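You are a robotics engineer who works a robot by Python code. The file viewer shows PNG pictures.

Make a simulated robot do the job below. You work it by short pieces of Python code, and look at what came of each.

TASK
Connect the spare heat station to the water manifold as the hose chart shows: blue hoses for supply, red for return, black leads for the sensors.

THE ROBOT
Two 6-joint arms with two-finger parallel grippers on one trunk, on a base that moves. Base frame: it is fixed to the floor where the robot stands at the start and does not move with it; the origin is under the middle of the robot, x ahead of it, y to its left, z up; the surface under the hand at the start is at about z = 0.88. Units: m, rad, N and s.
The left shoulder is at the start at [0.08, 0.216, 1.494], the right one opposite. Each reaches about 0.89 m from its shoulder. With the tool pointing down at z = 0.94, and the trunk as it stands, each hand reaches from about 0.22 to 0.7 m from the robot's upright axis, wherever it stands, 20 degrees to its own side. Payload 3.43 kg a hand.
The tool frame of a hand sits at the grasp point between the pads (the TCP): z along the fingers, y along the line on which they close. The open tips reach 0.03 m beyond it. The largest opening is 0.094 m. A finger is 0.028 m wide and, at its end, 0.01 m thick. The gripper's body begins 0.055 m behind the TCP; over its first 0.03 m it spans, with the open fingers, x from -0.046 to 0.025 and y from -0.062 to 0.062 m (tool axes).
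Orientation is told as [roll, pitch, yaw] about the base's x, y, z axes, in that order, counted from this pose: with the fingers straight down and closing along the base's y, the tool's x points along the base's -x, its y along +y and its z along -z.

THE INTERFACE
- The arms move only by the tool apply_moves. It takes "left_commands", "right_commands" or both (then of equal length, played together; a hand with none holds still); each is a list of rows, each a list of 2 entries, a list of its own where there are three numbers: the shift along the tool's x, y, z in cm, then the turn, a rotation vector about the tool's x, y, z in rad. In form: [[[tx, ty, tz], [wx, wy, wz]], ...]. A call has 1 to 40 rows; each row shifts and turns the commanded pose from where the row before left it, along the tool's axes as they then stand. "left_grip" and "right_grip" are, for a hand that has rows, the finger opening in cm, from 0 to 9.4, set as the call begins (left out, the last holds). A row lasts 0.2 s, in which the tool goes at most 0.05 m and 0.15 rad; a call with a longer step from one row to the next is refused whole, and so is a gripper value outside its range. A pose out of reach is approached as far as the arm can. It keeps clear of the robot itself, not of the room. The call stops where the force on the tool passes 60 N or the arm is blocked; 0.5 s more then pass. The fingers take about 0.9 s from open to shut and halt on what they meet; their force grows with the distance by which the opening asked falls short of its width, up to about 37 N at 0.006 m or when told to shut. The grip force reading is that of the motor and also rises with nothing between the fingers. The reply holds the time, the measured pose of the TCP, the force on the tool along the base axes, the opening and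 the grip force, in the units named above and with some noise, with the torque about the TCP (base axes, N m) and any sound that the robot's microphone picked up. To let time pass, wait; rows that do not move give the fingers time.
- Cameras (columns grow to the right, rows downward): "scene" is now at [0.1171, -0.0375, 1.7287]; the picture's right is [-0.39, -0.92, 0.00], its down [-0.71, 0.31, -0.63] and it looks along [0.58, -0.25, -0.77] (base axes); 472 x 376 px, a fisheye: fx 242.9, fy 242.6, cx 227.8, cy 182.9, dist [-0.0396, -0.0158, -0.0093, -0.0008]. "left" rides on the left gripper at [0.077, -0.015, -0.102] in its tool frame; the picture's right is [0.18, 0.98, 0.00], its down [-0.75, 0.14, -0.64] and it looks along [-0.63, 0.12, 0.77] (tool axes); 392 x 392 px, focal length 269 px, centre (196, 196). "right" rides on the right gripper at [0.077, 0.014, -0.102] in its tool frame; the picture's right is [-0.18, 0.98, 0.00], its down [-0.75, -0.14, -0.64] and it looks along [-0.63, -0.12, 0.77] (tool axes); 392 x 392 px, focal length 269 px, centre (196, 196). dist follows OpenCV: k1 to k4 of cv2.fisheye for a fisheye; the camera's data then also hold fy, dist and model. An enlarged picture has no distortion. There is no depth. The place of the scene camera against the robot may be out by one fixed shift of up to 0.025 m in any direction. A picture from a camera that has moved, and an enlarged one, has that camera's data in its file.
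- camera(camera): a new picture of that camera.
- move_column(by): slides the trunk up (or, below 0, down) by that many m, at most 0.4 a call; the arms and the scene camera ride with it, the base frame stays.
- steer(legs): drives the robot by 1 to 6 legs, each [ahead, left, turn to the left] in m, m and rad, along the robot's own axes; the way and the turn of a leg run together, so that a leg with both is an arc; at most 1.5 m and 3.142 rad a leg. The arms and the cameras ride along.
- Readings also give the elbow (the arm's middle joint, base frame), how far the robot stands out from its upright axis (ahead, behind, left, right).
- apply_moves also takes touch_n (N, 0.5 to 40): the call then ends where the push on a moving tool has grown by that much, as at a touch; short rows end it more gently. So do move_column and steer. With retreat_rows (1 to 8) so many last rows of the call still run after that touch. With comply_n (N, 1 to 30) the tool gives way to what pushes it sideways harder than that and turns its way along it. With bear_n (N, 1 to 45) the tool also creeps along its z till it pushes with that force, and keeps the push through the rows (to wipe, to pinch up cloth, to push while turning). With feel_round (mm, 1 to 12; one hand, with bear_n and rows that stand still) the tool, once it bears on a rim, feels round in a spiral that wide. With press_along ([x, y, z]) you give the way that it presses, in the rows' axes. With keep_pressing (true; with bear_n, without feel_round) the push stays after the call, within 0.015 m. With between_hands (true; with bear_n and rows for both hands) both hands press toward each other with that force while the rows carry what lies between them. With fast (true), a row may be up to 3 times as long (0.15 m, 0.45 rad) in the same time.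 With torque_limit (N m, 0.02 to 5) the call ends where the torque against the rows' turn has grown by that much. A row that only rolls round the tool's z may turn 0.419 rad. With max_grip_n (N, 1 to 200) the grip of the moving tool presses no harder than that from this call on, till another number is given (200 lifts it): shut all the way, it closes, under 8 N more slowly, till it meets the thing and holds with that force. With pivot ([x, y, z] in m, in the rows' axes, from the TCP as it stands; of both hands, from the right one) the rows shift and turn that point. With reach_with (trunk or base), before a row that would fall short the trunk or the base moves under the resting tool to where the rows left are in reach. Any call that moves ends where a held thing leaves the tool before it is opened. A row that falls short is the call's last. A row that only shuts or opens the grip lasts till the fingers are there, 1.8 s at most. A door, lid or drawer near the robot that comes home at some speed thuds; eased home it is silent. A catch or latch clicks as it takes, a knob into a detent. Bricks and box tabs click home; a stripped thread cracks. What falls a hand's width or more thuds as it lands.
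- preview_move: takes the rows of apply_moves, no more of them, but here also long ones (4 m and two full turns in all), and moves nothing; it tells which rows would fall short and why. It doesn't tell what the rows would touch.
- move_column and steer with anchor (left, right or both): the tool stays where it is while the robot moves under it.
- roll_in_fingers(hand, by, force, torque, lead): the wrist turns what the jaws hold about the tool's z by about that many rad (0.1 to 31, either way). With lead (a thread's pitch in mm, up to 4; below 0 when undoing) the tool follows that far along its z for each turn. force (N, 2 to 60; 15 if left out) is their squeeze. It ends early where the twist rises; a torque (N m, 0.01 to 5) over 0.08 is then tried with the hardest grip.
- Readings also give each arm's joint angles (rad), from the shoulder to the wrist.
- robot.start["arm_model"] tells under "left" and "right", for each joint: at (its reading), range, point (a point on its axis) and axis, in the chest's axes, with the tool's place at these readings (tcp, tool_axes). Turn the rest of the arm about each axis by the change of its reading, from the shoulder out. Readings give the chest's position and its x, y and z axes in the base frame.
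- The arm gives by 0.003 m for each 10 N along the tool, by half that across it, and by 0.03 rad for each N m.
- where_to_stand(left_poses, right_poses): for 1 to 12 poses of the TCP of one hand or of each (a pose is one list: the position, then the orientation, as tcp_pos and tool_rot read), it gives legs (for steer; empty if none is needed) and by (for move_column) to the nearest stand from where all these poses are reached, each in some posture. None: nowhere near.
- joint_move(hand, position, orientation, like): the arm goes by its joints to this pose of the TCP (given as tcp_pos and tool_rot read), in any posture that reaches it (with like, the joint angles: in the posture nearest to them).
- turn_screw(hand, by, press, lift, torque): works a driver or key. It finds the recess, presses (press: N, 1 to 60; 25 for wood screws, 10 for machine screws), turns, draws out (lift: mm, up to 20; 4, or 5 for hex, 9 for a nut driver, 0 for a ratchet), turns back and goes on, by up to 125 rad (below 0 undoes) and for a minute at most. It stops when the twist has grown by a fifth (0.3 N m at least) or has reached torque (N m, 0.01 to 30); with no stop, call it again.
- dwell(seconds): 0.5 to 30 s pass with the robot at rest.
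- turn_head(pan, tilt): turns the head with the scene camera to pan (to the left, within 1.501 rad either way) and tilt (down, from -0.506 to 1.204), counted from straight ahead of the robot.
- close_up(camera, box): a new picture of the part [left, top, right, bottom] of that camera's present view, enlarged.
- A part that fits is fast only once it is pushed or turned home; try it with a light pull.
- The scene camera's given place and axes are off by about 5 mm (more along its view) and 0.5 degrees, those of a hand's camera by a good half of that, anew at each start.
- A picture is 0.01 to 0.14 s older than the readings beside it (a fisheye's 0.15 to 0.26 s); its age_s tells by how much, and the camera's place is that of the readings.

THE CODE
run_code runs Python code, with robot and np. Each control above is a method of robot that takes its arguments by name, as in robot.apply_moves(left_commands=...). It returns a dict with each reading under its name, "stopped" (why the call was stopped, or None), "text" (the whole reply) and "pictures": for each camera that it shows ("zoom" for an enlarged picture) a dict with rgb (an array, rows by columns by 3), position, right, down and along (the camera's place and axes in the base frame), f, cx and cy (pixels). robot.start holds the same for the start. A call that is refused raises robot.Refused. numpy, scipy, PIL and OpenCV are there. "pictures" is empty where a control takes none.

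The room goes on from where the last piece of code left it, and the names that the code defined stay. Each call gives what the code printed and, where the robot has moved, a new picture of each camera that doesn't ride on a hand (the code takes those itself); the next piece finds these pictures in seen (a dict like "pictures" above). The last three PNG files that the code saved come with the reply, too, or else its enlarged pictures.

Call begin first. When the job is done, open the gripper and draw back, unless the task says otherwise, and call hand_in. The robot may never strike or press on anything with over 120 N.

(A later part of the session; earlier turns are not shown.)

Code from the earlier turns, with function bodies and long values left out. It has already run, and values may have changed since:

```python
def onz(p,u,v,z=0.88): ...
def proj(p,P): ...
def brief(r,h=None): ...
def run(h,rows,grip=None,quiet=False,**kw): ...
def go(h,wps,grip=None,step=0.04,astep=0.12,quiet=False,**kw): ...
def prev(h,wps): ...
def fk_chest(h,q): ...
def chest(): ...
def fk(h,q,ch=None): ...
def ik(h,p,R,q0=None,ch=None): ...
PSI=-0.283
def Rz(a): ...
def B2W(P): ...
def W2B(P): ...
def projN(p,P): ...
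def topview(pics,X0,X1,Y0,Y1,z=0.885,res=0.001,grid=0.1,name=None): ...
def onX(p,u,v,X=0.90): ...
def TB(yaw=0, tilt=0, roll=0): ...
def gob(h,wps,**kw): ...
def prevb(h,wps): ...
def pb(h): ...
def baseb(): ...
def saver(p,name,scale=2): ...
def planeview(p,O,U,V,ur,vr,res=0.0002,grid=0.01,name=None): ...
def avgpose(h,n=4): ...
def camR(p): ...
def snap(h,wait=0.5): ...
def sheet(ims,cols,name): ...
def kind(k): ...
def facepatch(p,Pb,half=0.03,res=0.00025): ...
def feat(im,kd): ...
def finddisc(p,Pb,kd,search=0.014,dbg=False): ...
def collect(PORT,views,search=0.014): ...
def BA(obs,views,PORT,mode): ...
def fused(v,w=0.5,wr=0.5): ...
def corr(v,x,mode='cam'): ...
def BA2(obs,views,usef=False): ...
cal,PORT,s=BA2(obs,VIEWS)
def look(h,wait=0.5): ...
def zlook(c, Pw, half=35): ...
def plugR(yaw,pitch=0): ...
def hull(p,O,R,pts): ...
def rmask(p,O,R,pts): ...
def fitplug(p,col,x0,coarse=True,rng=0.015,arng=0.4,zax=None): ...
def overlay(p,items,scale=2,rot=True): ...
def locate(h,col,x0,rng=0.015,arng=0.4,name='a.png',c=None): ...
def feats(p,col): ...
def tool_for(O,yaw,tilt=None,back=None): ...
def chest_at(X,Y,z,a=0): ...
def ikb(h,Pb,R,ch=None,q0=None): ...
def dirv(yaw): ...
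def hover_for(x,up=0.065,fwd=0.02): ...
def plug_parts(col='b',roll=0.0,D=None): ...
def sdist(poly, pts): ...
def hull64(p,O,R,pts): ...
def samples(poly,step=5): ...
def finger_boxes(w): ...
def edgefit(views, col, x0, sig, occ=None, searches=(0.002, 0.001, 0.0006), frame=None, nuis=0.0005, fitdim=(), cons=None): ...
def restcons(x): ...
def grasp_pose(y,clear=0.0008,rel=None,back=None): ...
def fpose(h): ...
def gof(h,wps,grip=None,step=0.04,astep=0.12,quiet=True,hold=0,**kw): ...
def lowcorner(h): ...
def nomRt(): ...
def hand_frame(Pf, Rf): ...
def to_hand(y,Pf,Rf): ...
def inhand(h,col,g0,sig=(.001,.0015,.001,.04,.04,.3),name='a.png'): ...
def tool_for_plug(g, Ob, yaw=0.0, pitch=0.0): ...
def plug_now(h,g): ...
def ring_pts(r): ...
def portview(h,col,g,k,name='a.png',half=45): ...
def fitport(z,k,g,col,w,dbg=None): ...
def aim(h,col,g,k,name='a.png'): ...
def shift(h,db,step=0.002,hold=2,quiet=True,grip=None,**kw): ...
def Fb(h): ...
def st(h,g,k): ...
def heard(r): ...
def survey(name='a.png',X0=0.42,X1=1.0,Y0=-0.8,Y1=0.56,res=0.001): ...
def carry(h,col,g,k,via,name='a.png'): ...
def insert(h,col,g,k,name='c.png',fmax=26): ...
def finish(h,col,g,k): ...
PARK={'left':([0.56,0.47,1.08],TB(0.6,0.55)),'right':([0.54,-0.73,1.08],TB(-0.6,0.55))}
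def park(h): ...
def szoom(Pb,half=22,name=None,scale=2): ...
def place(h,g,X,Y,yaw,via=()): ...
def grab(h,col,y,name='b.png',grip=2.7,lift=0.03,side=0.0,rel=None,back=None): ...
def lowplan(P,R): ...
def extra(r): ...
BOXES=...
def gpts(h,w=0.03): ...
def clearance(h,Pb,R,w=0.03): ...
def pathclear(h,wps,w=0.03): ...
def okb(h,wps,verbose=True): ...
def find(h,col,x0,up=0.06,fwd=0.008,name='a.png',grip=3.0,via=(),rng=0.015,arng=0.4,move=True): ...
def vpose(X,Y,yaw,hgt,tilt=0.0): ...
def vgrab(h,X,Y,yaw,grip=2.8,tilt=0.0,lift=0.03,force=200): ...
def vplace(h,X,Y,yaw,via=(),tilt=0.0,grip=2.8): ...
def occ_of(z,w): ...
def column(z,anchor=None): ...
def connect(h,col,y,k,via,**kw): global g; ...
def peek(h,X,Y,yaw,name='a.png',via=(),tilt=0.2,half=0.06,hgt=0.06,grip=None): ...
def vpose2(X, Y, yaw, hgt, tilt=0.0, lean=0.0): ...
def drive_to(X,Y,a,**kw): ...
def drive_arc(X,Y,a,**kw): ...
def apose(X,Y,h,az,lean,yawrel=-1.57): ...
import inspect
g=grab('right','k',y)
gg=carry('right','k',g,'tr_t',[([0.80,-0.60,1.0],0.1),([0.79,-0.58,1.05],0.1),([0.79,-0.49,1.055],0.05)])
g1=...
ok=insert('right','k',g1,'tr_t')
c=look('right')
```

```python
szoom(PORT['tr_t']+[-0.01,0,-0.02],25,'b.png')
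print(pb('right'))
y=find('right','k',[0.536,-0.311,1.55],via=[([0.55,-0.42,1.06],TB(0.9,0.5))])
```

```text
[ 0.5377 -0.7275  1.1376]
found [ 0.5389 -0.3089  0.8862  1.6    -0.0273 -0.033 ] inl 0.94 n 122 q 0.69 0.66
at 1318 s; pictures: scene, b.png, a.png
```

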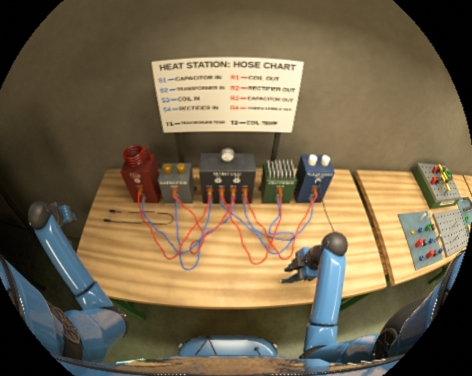

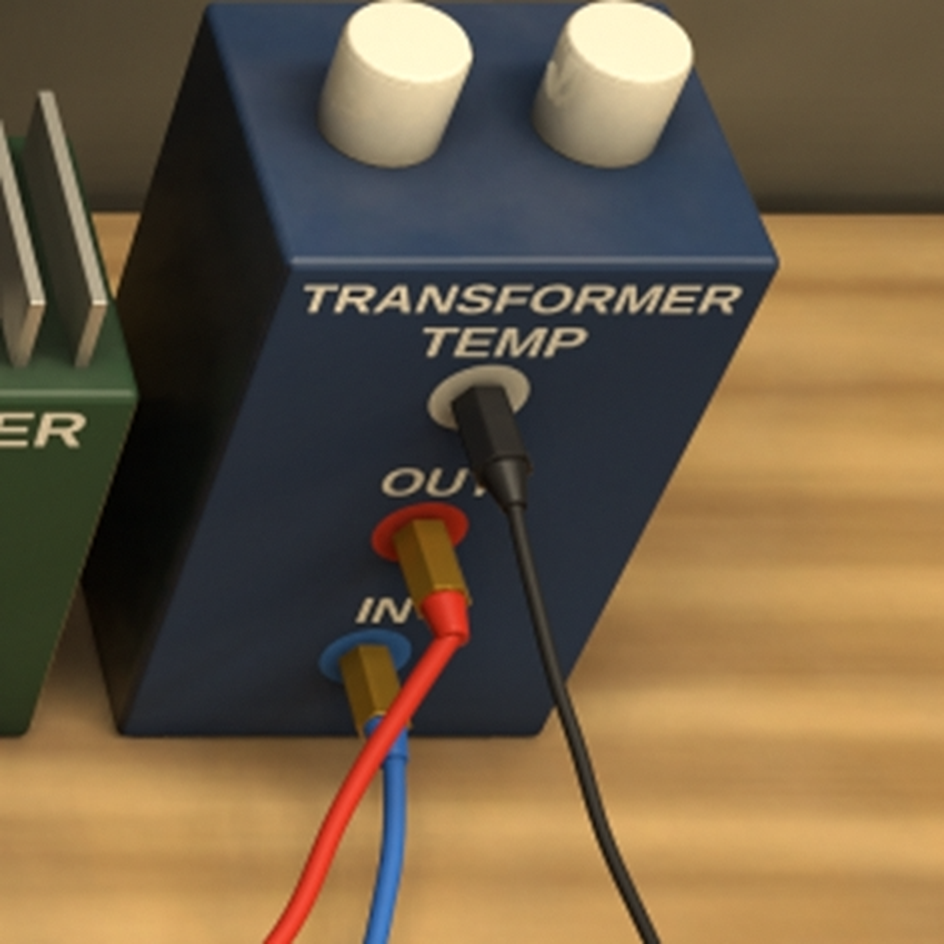

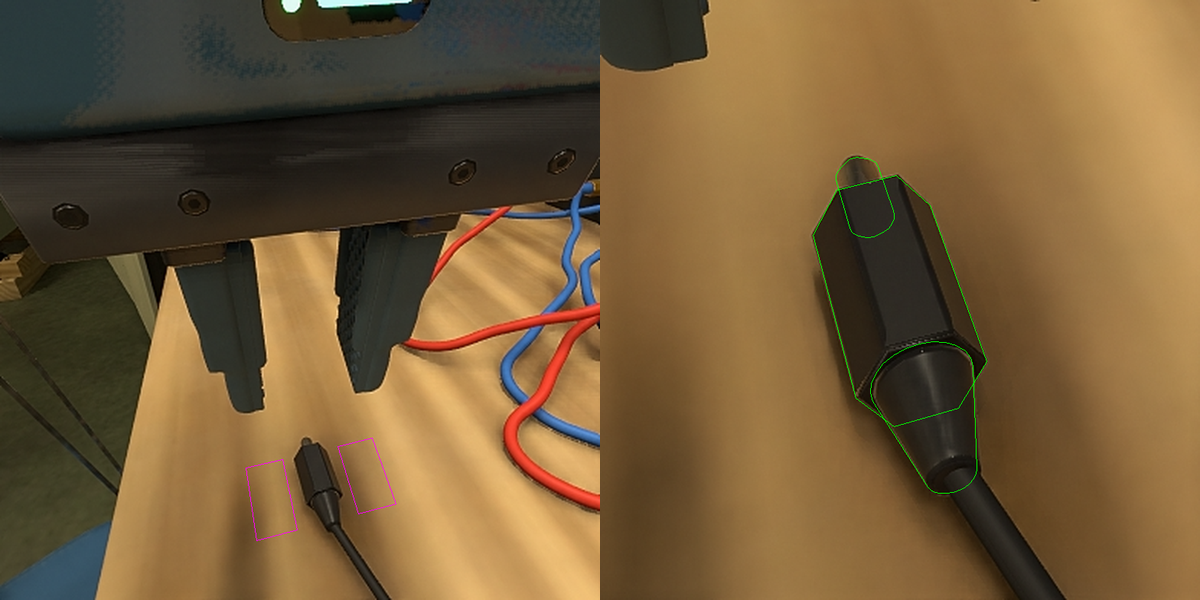

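```python
g=grab('right','k',y)
if g is not None:
    w=[tool_for_plug(g,[0.56,-0.31,0.99],1.3),tool_for_plug(g,[0.62,-0.28,1.07],0.7),tool_for_plug(g,[0.68,-0.22,1.12],0.25)]
    if okb('right',w):
        r=gof('right',w,step=0.025,astep=0.1,hold=2); print(r['stopped'],Fb('right').round(1))
        column(1.42)
        print(pb('right'))
        gg=carry('right','k',g,'T1',[([0.76,-0.12,1.06],0.1)])
        if gg is not None:
            g1,err,c=aim('right','k',g,'T1','a.png')
```

```text
low 0.0011 touch [0.4 0.9 0.7]
before closing [ 0.0159 -0.0006  0.0017  0.0126  0.016  -0.0194] inl 0.82
in hand [ 0.0162 -0.0007  0.0021  0.01    0.0249 -0.0117] 0.8222222222222222 45 w 0.0145
PREVIEW right hand would fall short: row 7 (row 7: joint 5 at its end (1 is at the shoulder); short by 0.018 m and 0.07 rad; no clear posture reaches the last pose from here; it does with the base -0.071 m ahead and 0.071 to the left; it does with the tool turned by [0.244, -0.017, 0.087] rad about the base axes; with reach_with the robot looks for a place from which the rows are in reach)
at 1326 s; pictures: scene, b.png
```

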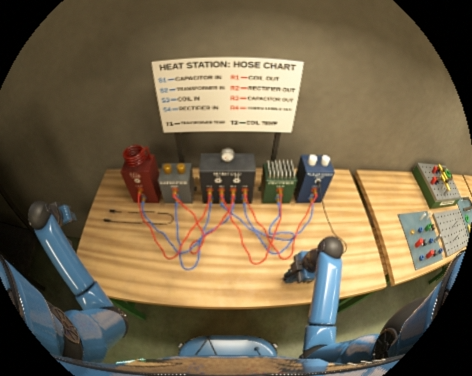

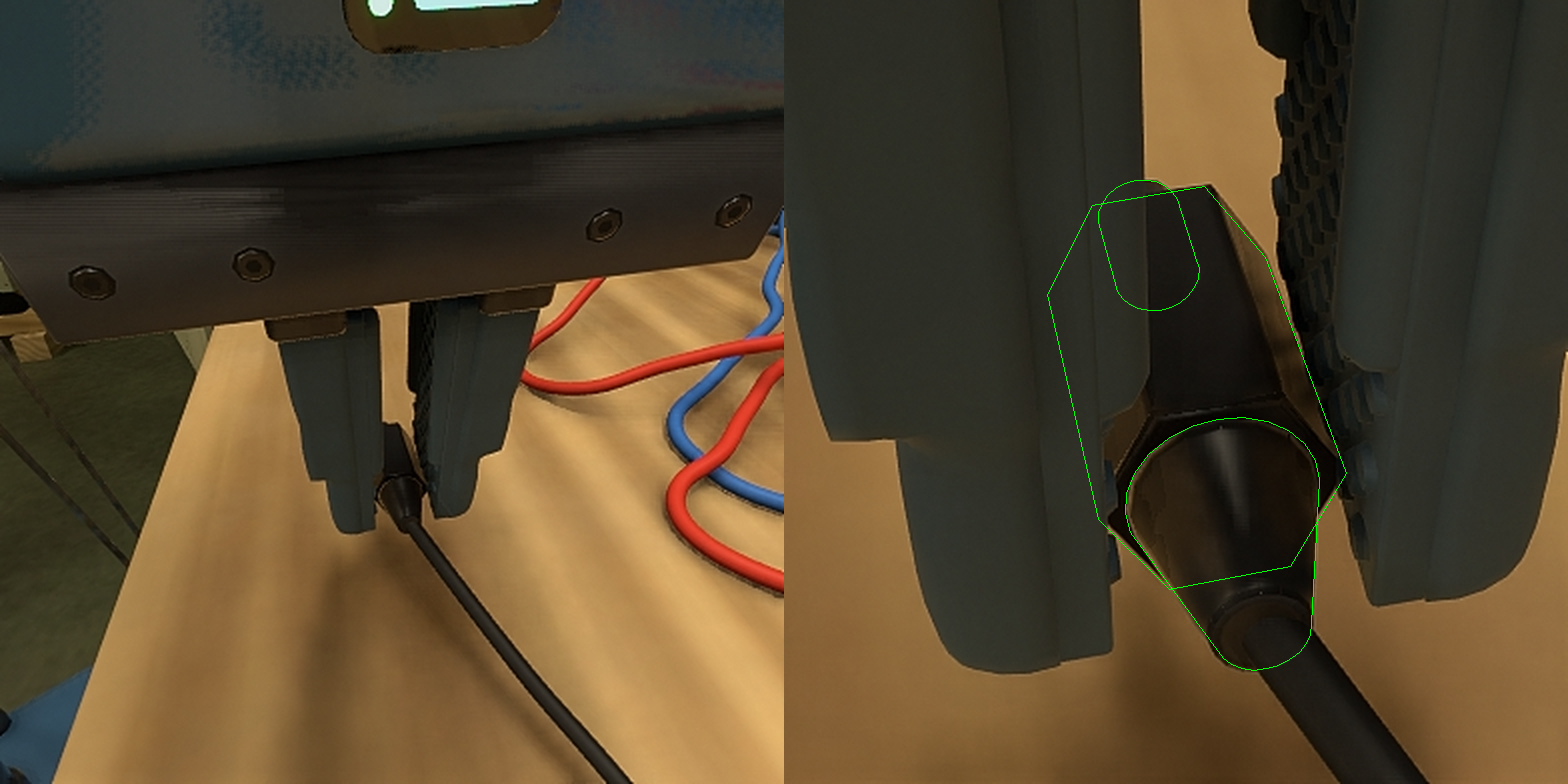

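```python
for via in ([([0.56,-0.31,0.99],1.3),([0.63,-0.29,1.04],0.8,0.1),([0.72,-0.22,1.07],0.35,0.15),([0.77,-0.14,1.07],0.1,0.1)],
            [([0.56,-0.31,0.99],1.3),([0.63,-0.29,1.04],0.8,0.2),([0.72,-0.22,1.07],0.35,0.3),([0.77,-0.14,1.07],0.1,0.25)]):
    w=[tool_for_plug(g,*v) for v in via]
    ok=okb('right',w); print(ok)
    if ok: break
if ok:
    r=gof('right',w,step=0.025,astep=0.1,hold=2); print(r['stopped'],Fb('right').round(1))
    w2=[tool_for_plug(g,PORT['T1']+[-0.06,0,0.012]),tool_for_plug(g,PORT['T1']+[-0.03,0,0]),tool_for_plug(g,PORT['T1']+[0.005,0,0])]
    print(okb('right',w2))
```

```text
True
None [-0.2  0.2 -0.3]
CLEARANCE -0.0029
False
at 1331 s; pictures: scene
```

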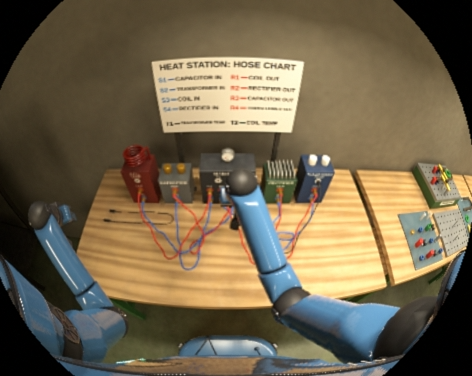

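```python
column(1.42,anchor='right'); print(pb('right'),Fb('right').round(1))
gg=carry('right','k',g,'T1',[([0.79,-0.10,1.055],0.03,0.03)])
if gg is not None:
    g1,err,c=aim('right','k',g,'T1','a.png')
    print(okb('right',[tool_for_plug(g1,PORT['T1']+[-0.004,0,0])]))
```

```text
chest 1.4201
[ 0.7414 -0.141   1.0945] [-0.3  0.   0.2]
carried; F [ 0.4 -0.1 -0.5] w 0.0146 None
g [ 0.0163 -0.0006  0.0022  0.0102  0.0299 -0.0128] inl 0.94 | port off [0.     0.0002 0.0005] q 0.97 vis 0.26 | port-tip [0.0206 0.0009 0.0015] yaw 0.001 pitch 0.001
CLEARANCE 0.0056
False
at 1335 s; pictures: scene, a.png
```

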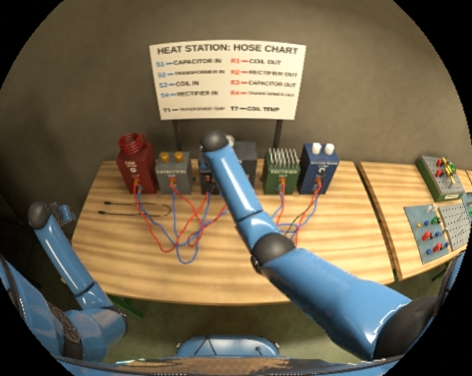

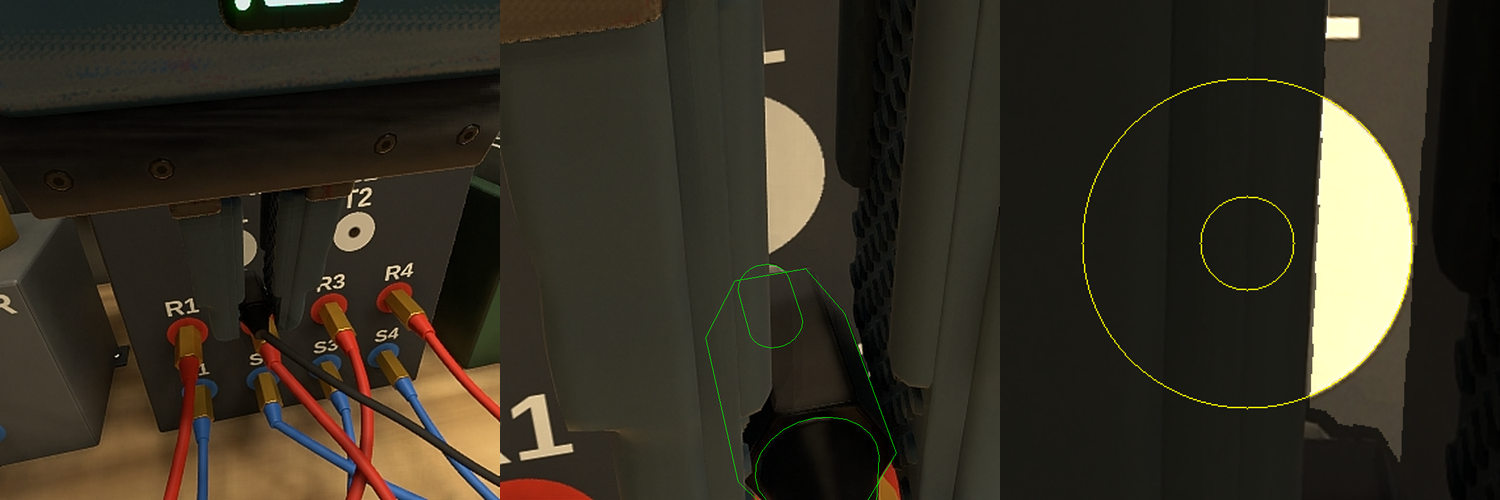

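```python
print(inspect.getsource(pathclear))
import re
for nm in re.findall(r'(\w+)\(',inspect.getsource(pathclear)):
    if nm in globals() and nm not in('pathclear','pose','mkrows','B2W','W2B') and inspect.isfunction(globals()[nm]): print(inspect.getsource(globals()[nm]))
for k in ['R2','T1','tr_t','coil_t']:
    P,R=tool_for_plug(g1,PORT[k]); 
    try: print(k,clear(P,R))
    except Exception as e: print(e)
```

```text
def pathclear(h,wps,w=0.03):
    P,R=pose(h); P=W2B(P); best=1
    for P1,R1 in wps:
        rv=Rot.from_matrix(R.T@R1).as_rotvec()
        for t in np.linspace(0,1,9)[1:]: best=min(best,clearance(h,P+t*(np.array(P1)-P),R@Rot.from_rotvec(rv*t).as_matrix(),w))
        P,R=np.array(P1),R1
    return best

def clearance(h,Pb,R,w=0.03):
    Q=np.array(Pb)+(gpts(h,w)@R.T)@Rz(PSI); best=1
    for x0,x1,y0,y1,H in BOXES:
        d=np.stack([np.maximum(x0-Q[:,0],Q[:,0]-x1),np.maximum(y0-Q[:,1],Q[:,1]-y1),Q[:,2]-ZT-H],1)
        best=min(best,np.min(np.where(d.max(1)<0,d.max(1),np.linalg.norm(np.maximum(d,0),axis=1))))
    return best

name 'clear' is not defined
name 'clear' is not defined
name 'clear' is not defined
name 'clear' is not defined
at 1335 s; pictures: none, as the robot has not moved
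```

```python
print(BOXES)
for k in ['R2','T1','tr_t','coil_t']:
    P,R=tool_for_plug(g1,PORT[k]); pts=gpts('right',0.015)
    Q=np.array(P)+(pts@R.T)@Rz(PSI); i=np.argmax(Q[:,0]-10*(Q[:,2]>1.09))
    print(k,round(clearance('right',P,R,0.015),4),pts[i],Q[i])
```

```text
[(0.89, 1.0, 0.181, 0.301, 0.29), (0.89, 1.0, 0.031, 0.151, 0.19), (0.89, 1.0, -0.224, -0.014, 0.26), (0.89, 1.0, -0.389, -0.269, 0.19), (0.89, 1.0, -0.539, -0.419, 0.24)]
R2 0.0016 [-0.046  0.03  -0.058] [ 0.8884 -0.0651  1.0709]
T1 0.0016 [-0.014   0.0225  0.03  ] [ 0.8872 -0.0606  1.0323]
tr_t 0.0035 [-0.014   0.0225  0.03  ] [ 0.8865 -0.4556  1.0323]
coil_t 0.001 [-0.014   0.0225  0.03  ] [0.8878 0.2644 1.0323]
at 1335 s; pictures: none, as the robot has not moved
```

```python
ok=insert('right','k',g1,'T1'); print(ok)
c=look('right'); saver(c,'b.png')
```

```text
g [ 0.0163 -0.0005  0.0022  0.0114  0.0314 -0.0123] inl 0.93 | port off [0.     0.0002 0.0005] q 0.98 vis 0.26 | port-tip [0.0205 0.0008 0.0014] yaw 0.002 pitch 0.003
g [ 0.0163 -0.0007  0.0023  0.0041  0.036   0.0273] inl 0.97 | port off [0.     0.0005 0.0005] q 0.97 vis 0.20 | port-tip [ 0.0078 -0.0001 -0.0003] yaw -0.005 pitch 0.007
   >> heard: snap
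-10.1:-0(-0,-0) -9.4:1(-0,-2) -8.0:3(-1,-1) -7.2:4(-1,-2) -5.3:7(-3,-1) -4.7:8(-2,-2) -3.8:11(-1,-2) -0.5:9(-2,-3)
  O-port [-0.4823 -0.4557  0.2039] yaw -0.005 pitch -0.006 F [-8.7 -2.  -3.1] M [-0.05  0.29 -0.08] w 0.0145
  O-port [-0.1787  0.0951 -0.4339] yaw -0.006 pitch 0.011 F [ 5.4  0.6 -2. ] M [ 0.04 -0.05 -0.03] w 0.0145
pull test HELD
True
at 1353 s; pictures: scene, c.png, b.png
```

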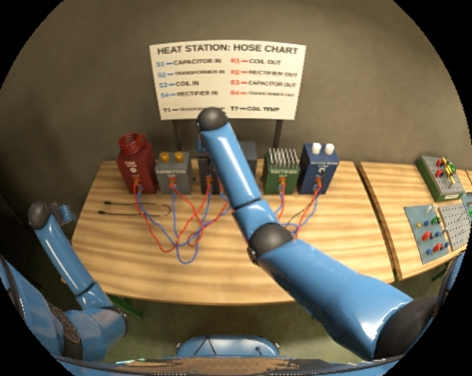

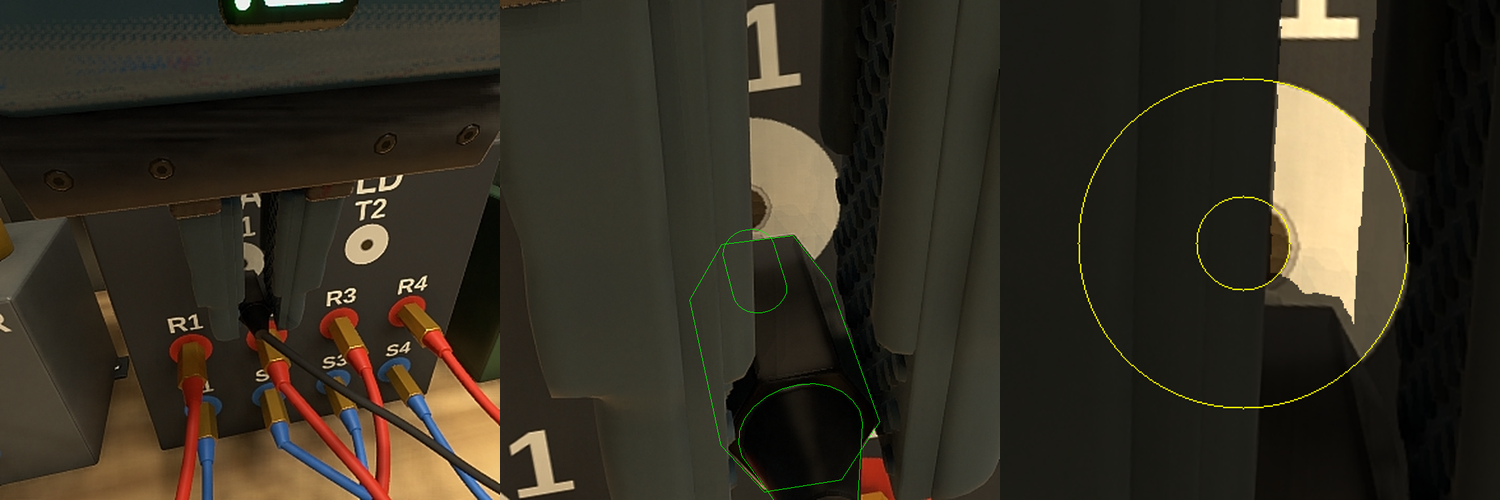

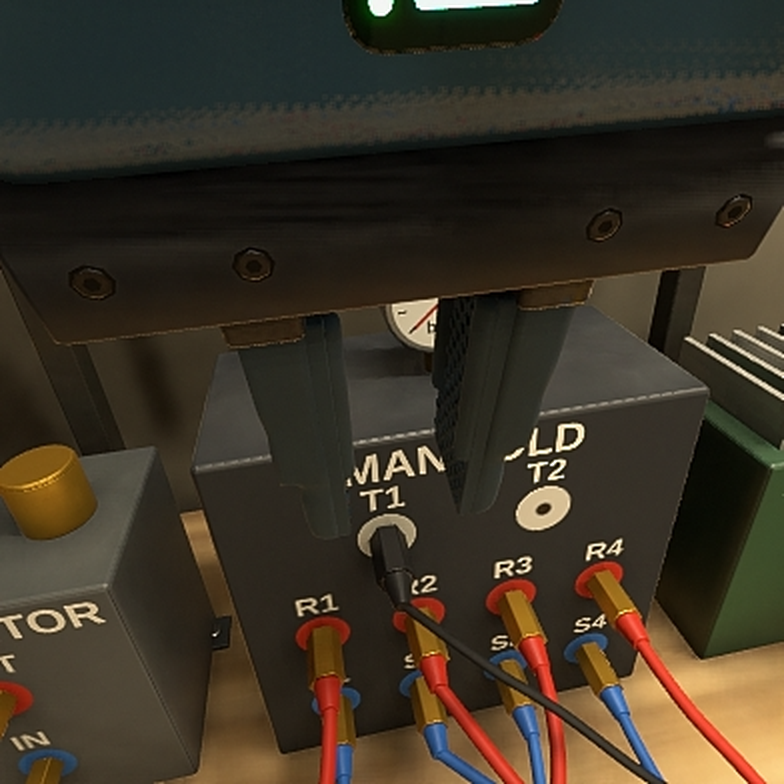

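```python
print(pb('right'))
w=[([0.78,-0.12,1.15],TB(0,0.6)),([0.76,-0.45,1.15],TB(0,0.6)),PARK['right']]
print(PARK['right'][0])
if okb('right',w): gof('right',w)
survey('a.png')
survey('b.png',Y0=0.55,Y1=-0.05,res=0.0005) if False else None
```

```text
[ 0.8321 -0.0796  1.1283]
[0.54, -0.73, 1.08]
at 1358 s; pictures: scene, a.png
```

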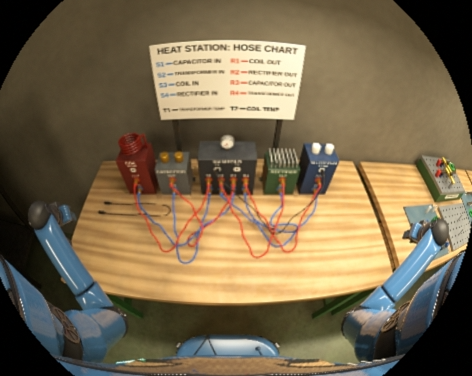

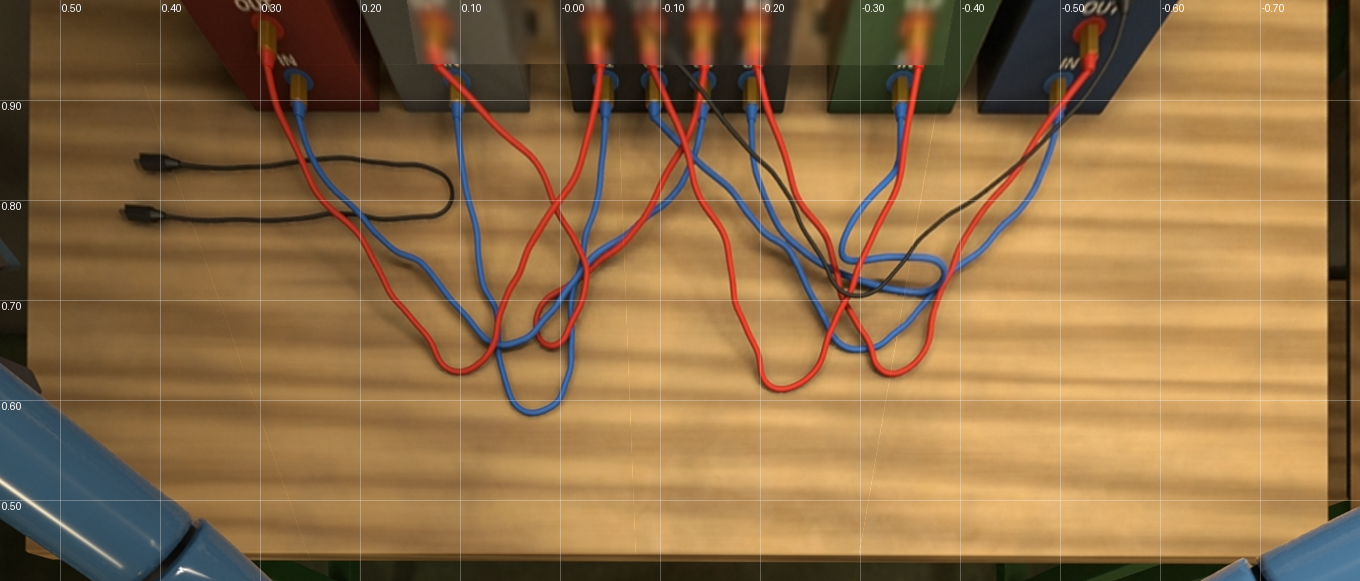

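```python
print(pb('left'))
y=find('left','k',[0.787,0.430,1.5],via=[([0.72,0.42,1.05],TB(1.0,0.5))])
```

```text
[0.6143 0.4047 1.0906]
found [ 0.7865  0.4262  0.8857  1.4951 -0.0287 -0.    ] inl 0.95 n 135 q 0.62 0.63
at 1361 s; pictures: scene, a.png
```

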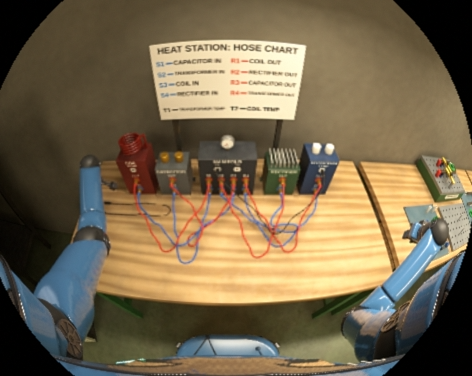

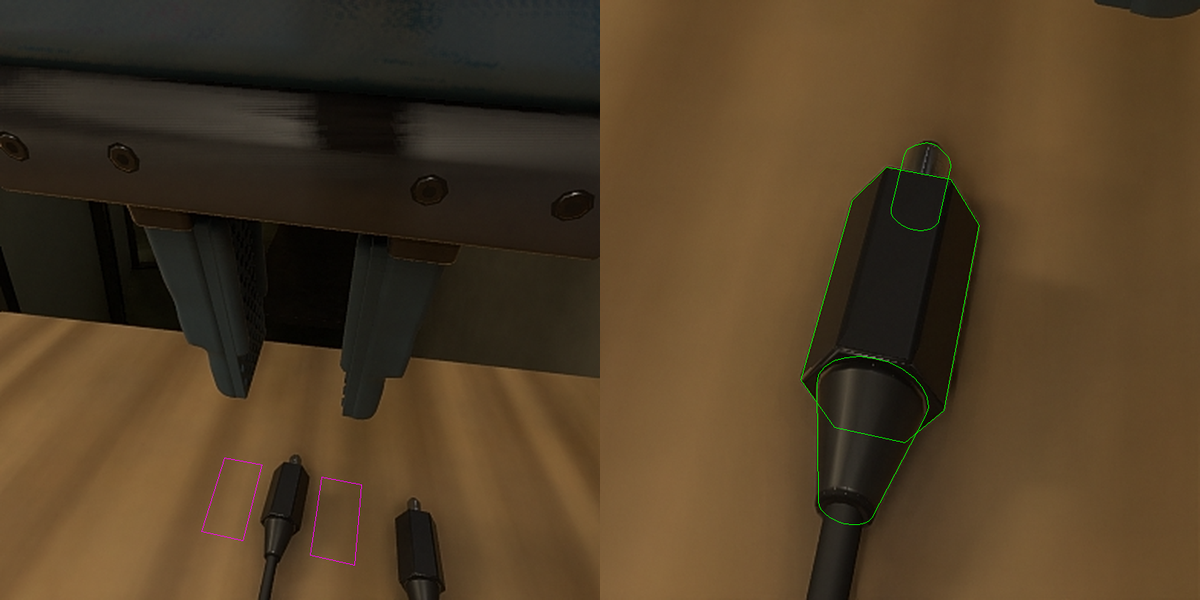

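```python
P,R=grasp_pose(y); Q=np.array(P)+(gpts('left',0.03)@R.T)@Rz(PSI)
hose=np.array([np.array([0.853,0.241,0.974])*(1-t)+t*np.array([0.72,0.17,0.92]) for t in np.linspace(0,1,20)])
dm=np.min(np.linalg.norm(Q[:,None]-hose[None],axis=2)); print('dist to red hose',dm)
if dm>0.025:
    g=grab('left','k',y,lift=0.025)
    if g is not None:
        w=[tool_for_plug(g,[0.70,0.43,0.93],1.5),tool_for_plug(g,[0.56,0.43,0.95],1.5,0.1)]
        if okb('left',w):
            r=gof('left',w,step=0.015,astep=0.1,hold=2); print(r['stopped'],Fb('left').round(1))
            survey('a.png')
```

```text
dist to red hose 0.05090683586079455
low 0.0022  [ 1.2  0.2 -0.2]
before closing [ 0.0145  0.0002  0.0005 -0.0017  0.0153  0.0217] inl 0.85
in hand [ 0.0146 -0.0007  0.0009 -0.0035  0.0182  0.0509] 0.8214285714285714 56 w 0.0146
None [-0.2  0.1 -0.7]
at 1372 s; pictures: scene, b.png, a.png
```

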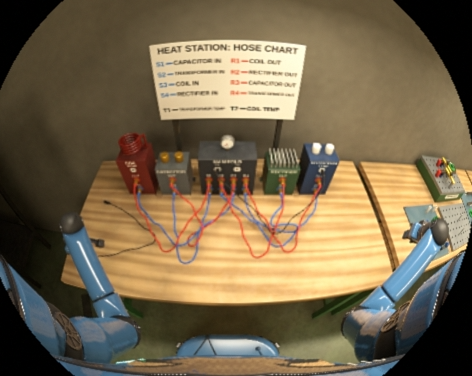

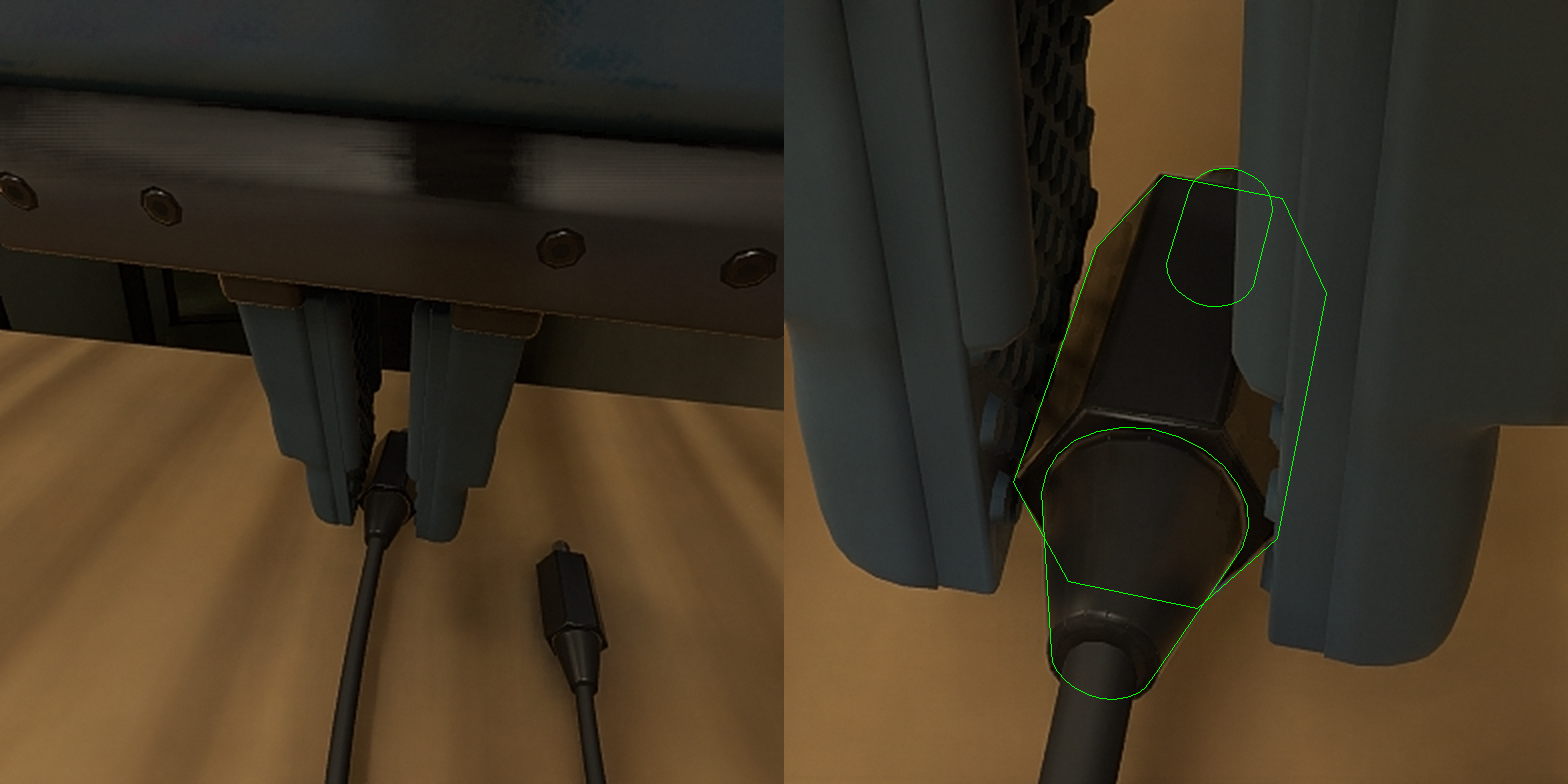

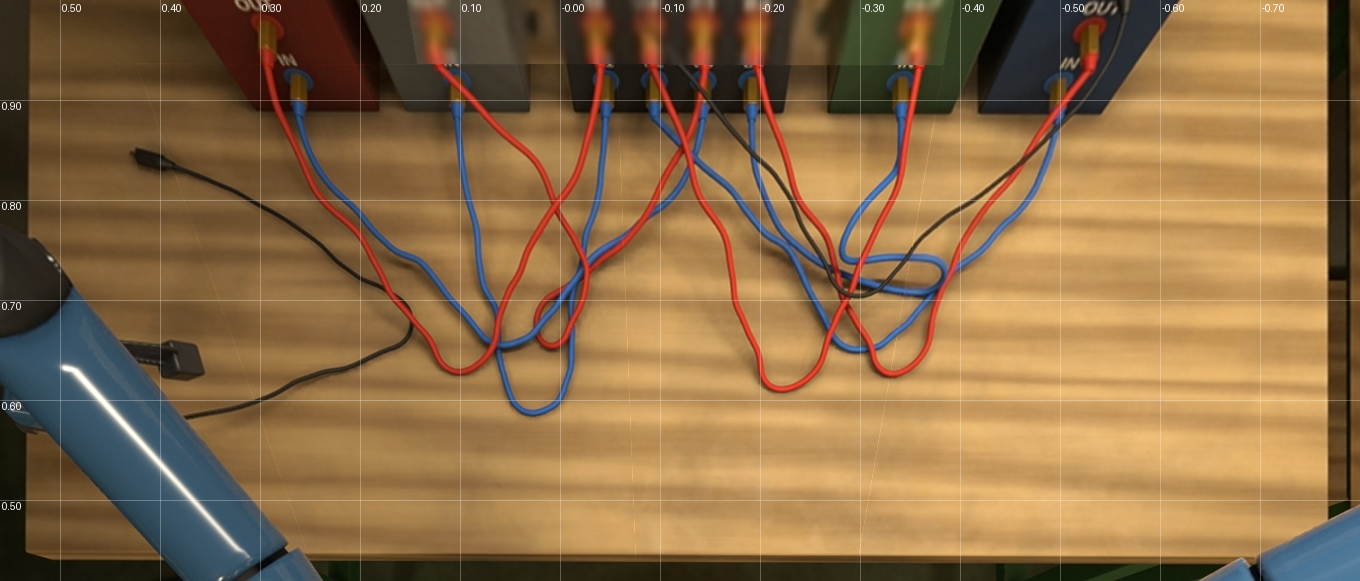

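```python
for via in ([([0.45,0.46,0.97],1.6,0.15),([0.33,0.50,0.98],1.7,0.2)],[([0.45,0.48,0.97],1.6,0.3),([0.33,0.55,0.98],1.7,0.35)]):
    w=[tool_for_plug(g,*v) for v in via]
    ok=okb('left',w); print(ok)
    if ok: break
if ok:
    r=gof('left',w,step=0.015,astep=0.1,hold=2); print(r['stopped'],Fb('left').round(1),pb('left'))
    survey('a.png')
    c=look('left'); saver(c,'b.png')
```

```text
True
None [ 0.4 -0.4 -1.2] [0.3335 0.4721 1.0016]
at 1376 s; pictures: scene, a.png, b.png
```

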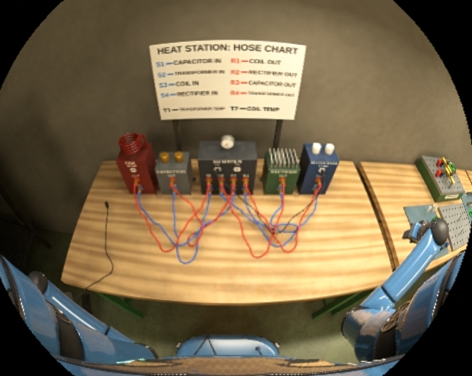

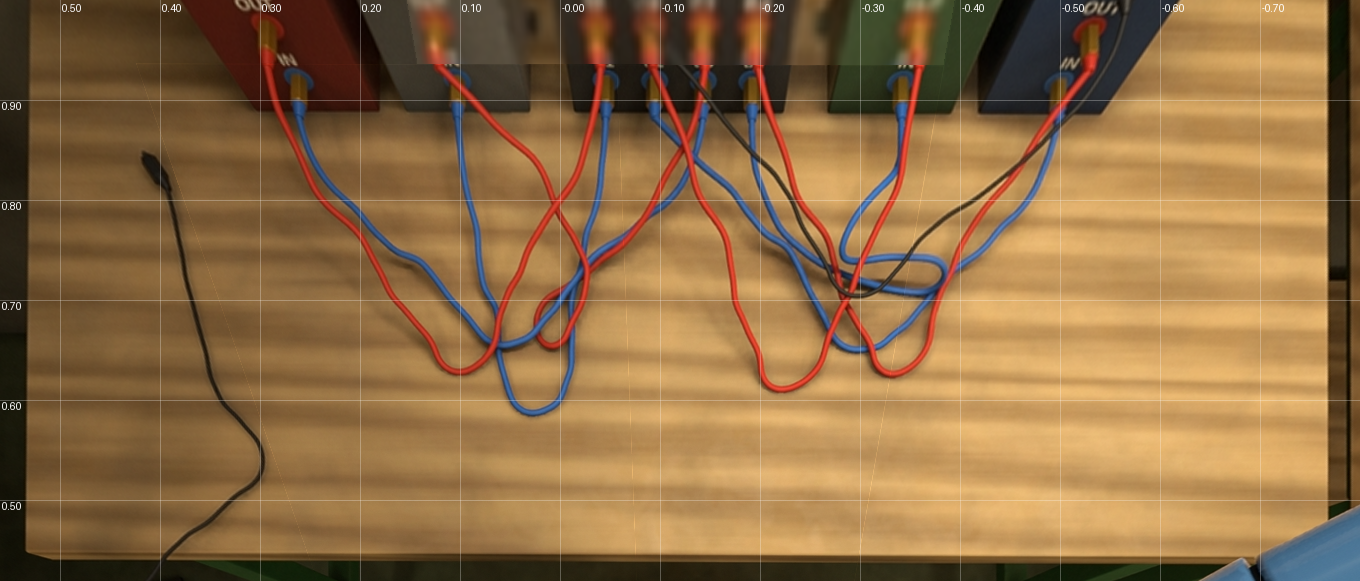

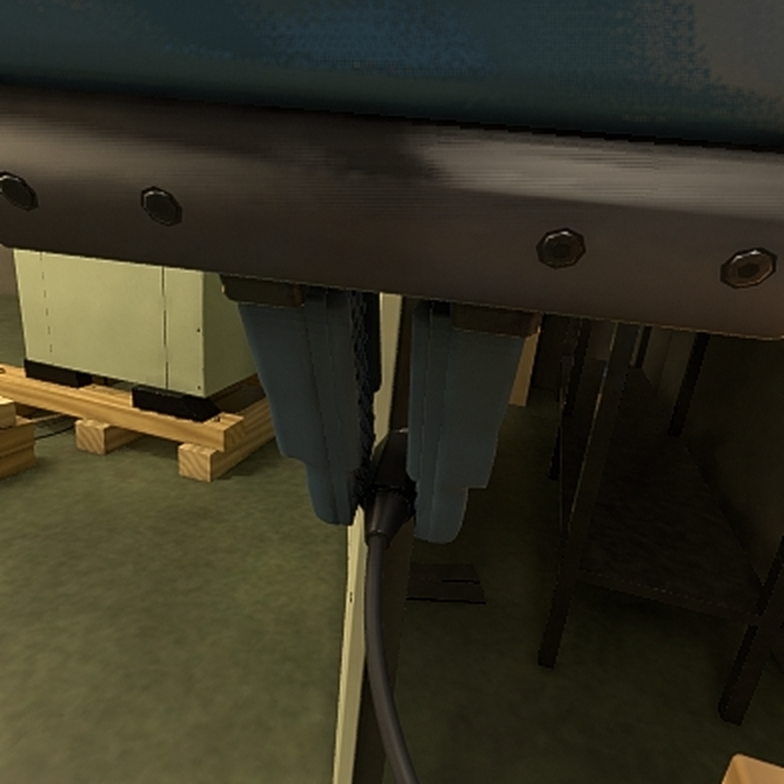

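```python
for via in ([([0.25,0.50,0.98],1.8,0.2),([0.17,0.49,0.98],1.9,0.2)],[([0.25,0.50,0.98],1.9,0.1),([0.17,0.49,0.98],2.0,0.0)]):
    w=[tool_for_plug(g,*v) for v in via]
    ok=okb('left',w); print(ok)
    if ok: break
if ok:
    r=gof('left',w,step=0.012,astep=0.1,hold=2); print(r['stopped'],Fb('left').round(1),pb('left'))
    survey('a.png')
```

```text
True
None [ 0.   0.2 -0.4] [0.1773 0.4625 1.0031]
at 1380 s; pictures: scene, a.png
```

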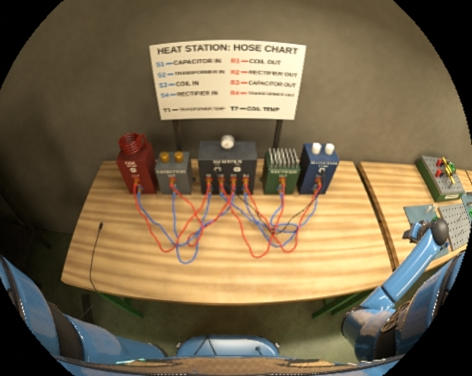

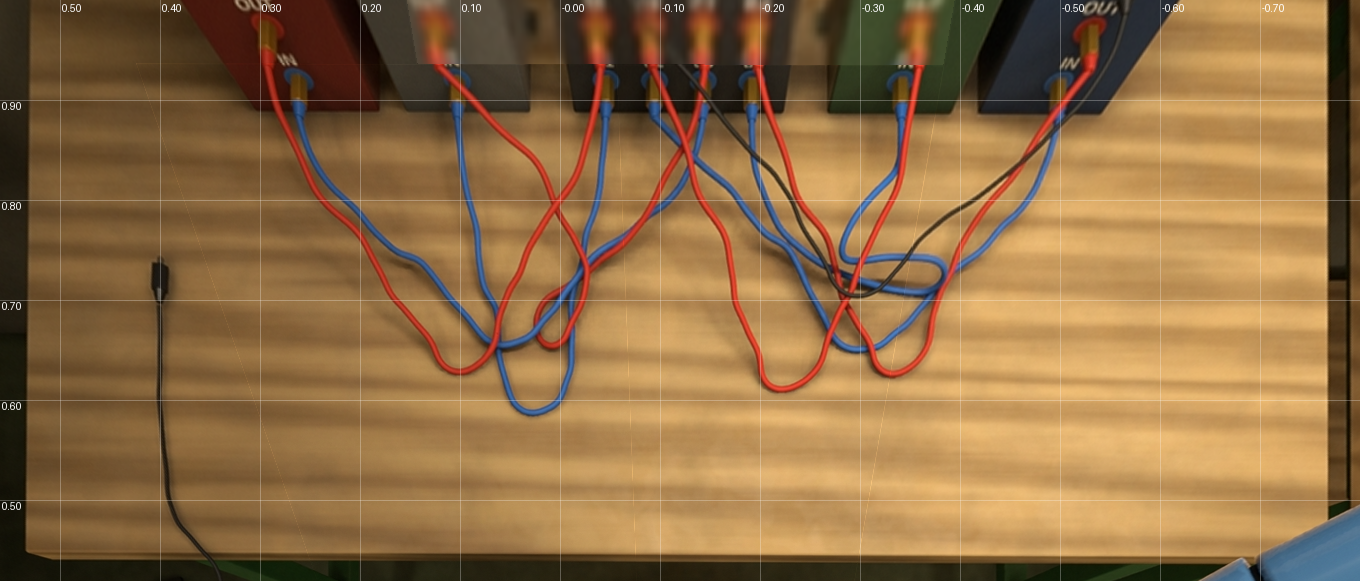

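```python
for via in ([([0.30,0.49,1.04],1.6,0.25),([0.46,0.42,1.08],1.1,0.3),([0.60,0.31,1.08],0.6,0.3),([0.73,0.25,1.07],0.2,0.15)],
            [([0.30,0.49,1.02],1.6,0.35),([0.46,0.42,1.05],1.1,0.45),([0.60,0.31,1.06],0.6,0.45),([0.73,0.25,1.06],0.2,0.25)]):
    w=[tool_for_plug(g,*v) for v in via]
    ok=okb('left',w); print(ok)
    if ok: break
if ok:
    r=gof('left',w,step=0.02,astep=0.1,hold=2); print(r['stopped'],Fb('left').round(1),pb('left'))
    gg=carry('left','k',g,'coil_t',[])
    if gg is not None:
        g1,err,c=aim('left','k',g,'coil_t','b.png')
    survey('a.png')
```

```text
True
None [-0.2  0.2  0.2] [0.7026 0.244  1.0933]
carried; F [0.1 0.2 0. ] w 0.0145 None
g [ 0.0147 -0.0006  0.001  -0.0112  0.0116  0.066 ] inl 0.78 | port off [ 0.      0.0009 -0.0006] q 0.98 vis 0.33 | port-tip [ 0.0216 -0.0003 -0.0006] yaw -0.007 pitch -0.002
at 1390 s; pictures: scene, b.png, a.png
```

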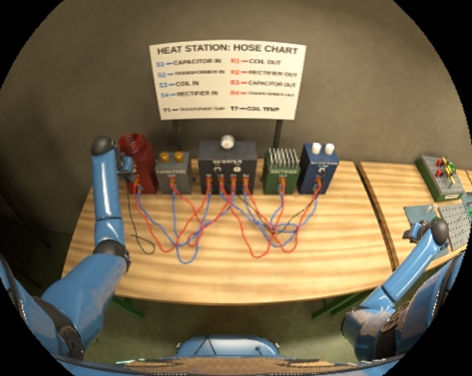

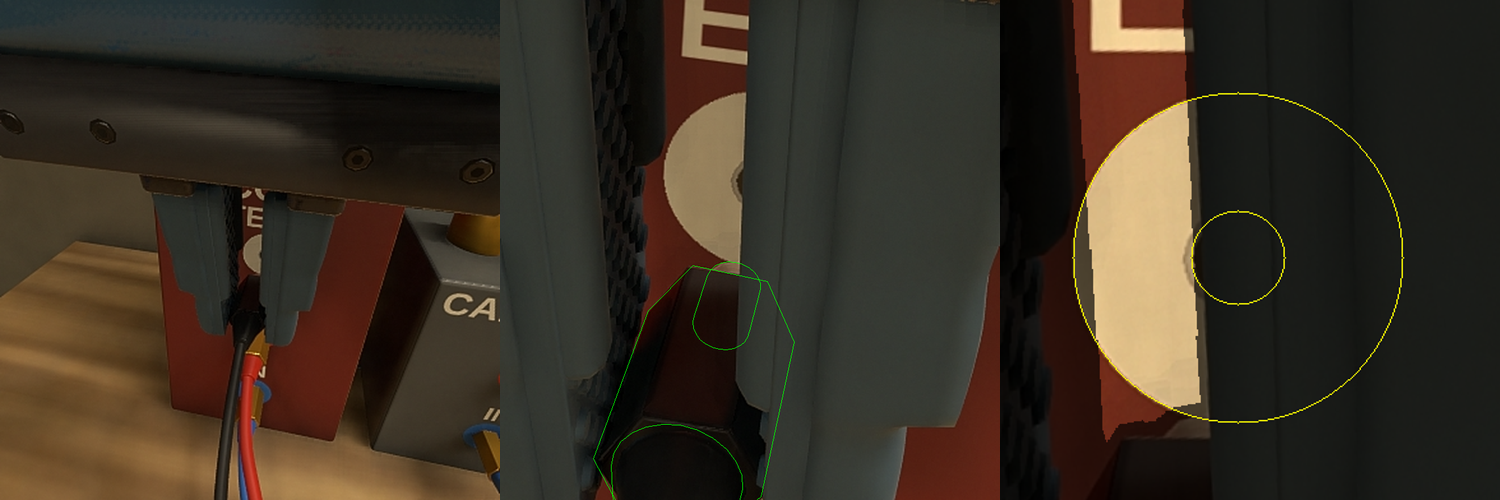

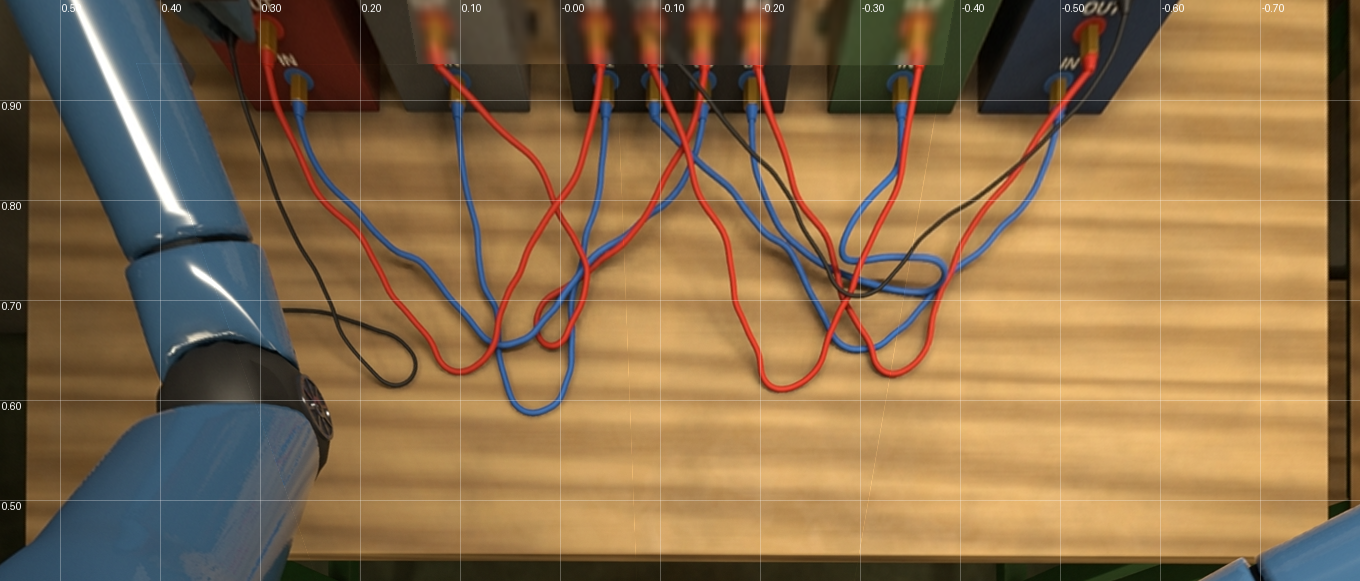

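```python
ok=insert('left','k',g1,'coil_t'); print(ok)
c=look('left'); saver(c,'b.png')
if ok:
    shift('left',[-0.05,0.01,0.03],step=0.02)
    print(PARK['left'][0])
    park('left')
    survey('a.png')
```

```text
g [ 0.0147 -0.0005  0.001  -0.0158  0.0075  0.0724] inl 0.86 | port off [ 0.      0.0008 -0.0006] q 0.99 vis 0.33 | port-tip [ 0.0218 -0.0004 -0.0006] yaw -0.012 pitch -0.006
g [ 0.0146 -0.0006  0.001  -0.0128  0.0041  0.025 ] inl 0.80 | port off [ 0.     -0.0004  0.0004] q 0.97 vis 0.21 | port-tip [0.0074 0.0002 0.0009] yaw -0.009 pitch -0.010
   >> heard: snap
-10.5:-1(-0,-0) -9.5:-0(-0,1) -7.2:0(1,-0) -6.6:2(3,-2) -6.1:5(2,-0) -4.7:6(1,-1) -4.0:9(1,0) -0.8:7(2,-1)
  O-port [-0.8439  0.762  -1.3583] yaw -0.007 pitch -0.020 F [-7.1  2.2 -1. ] M [0.03 0.25 0.07] w 0.0145
  O-port [-0.4475  0.4044 -1.0031] yaw -0.003 pitch -0.007 F [ 3.9  3.5 -0.7] M [ 0.1  -0.08  0.11] w 0.0145
pull test HELD
True
[0.56, 0.47, 1.08]
at 1412 s; pictures: scene, c.png, b.png, a.png
```

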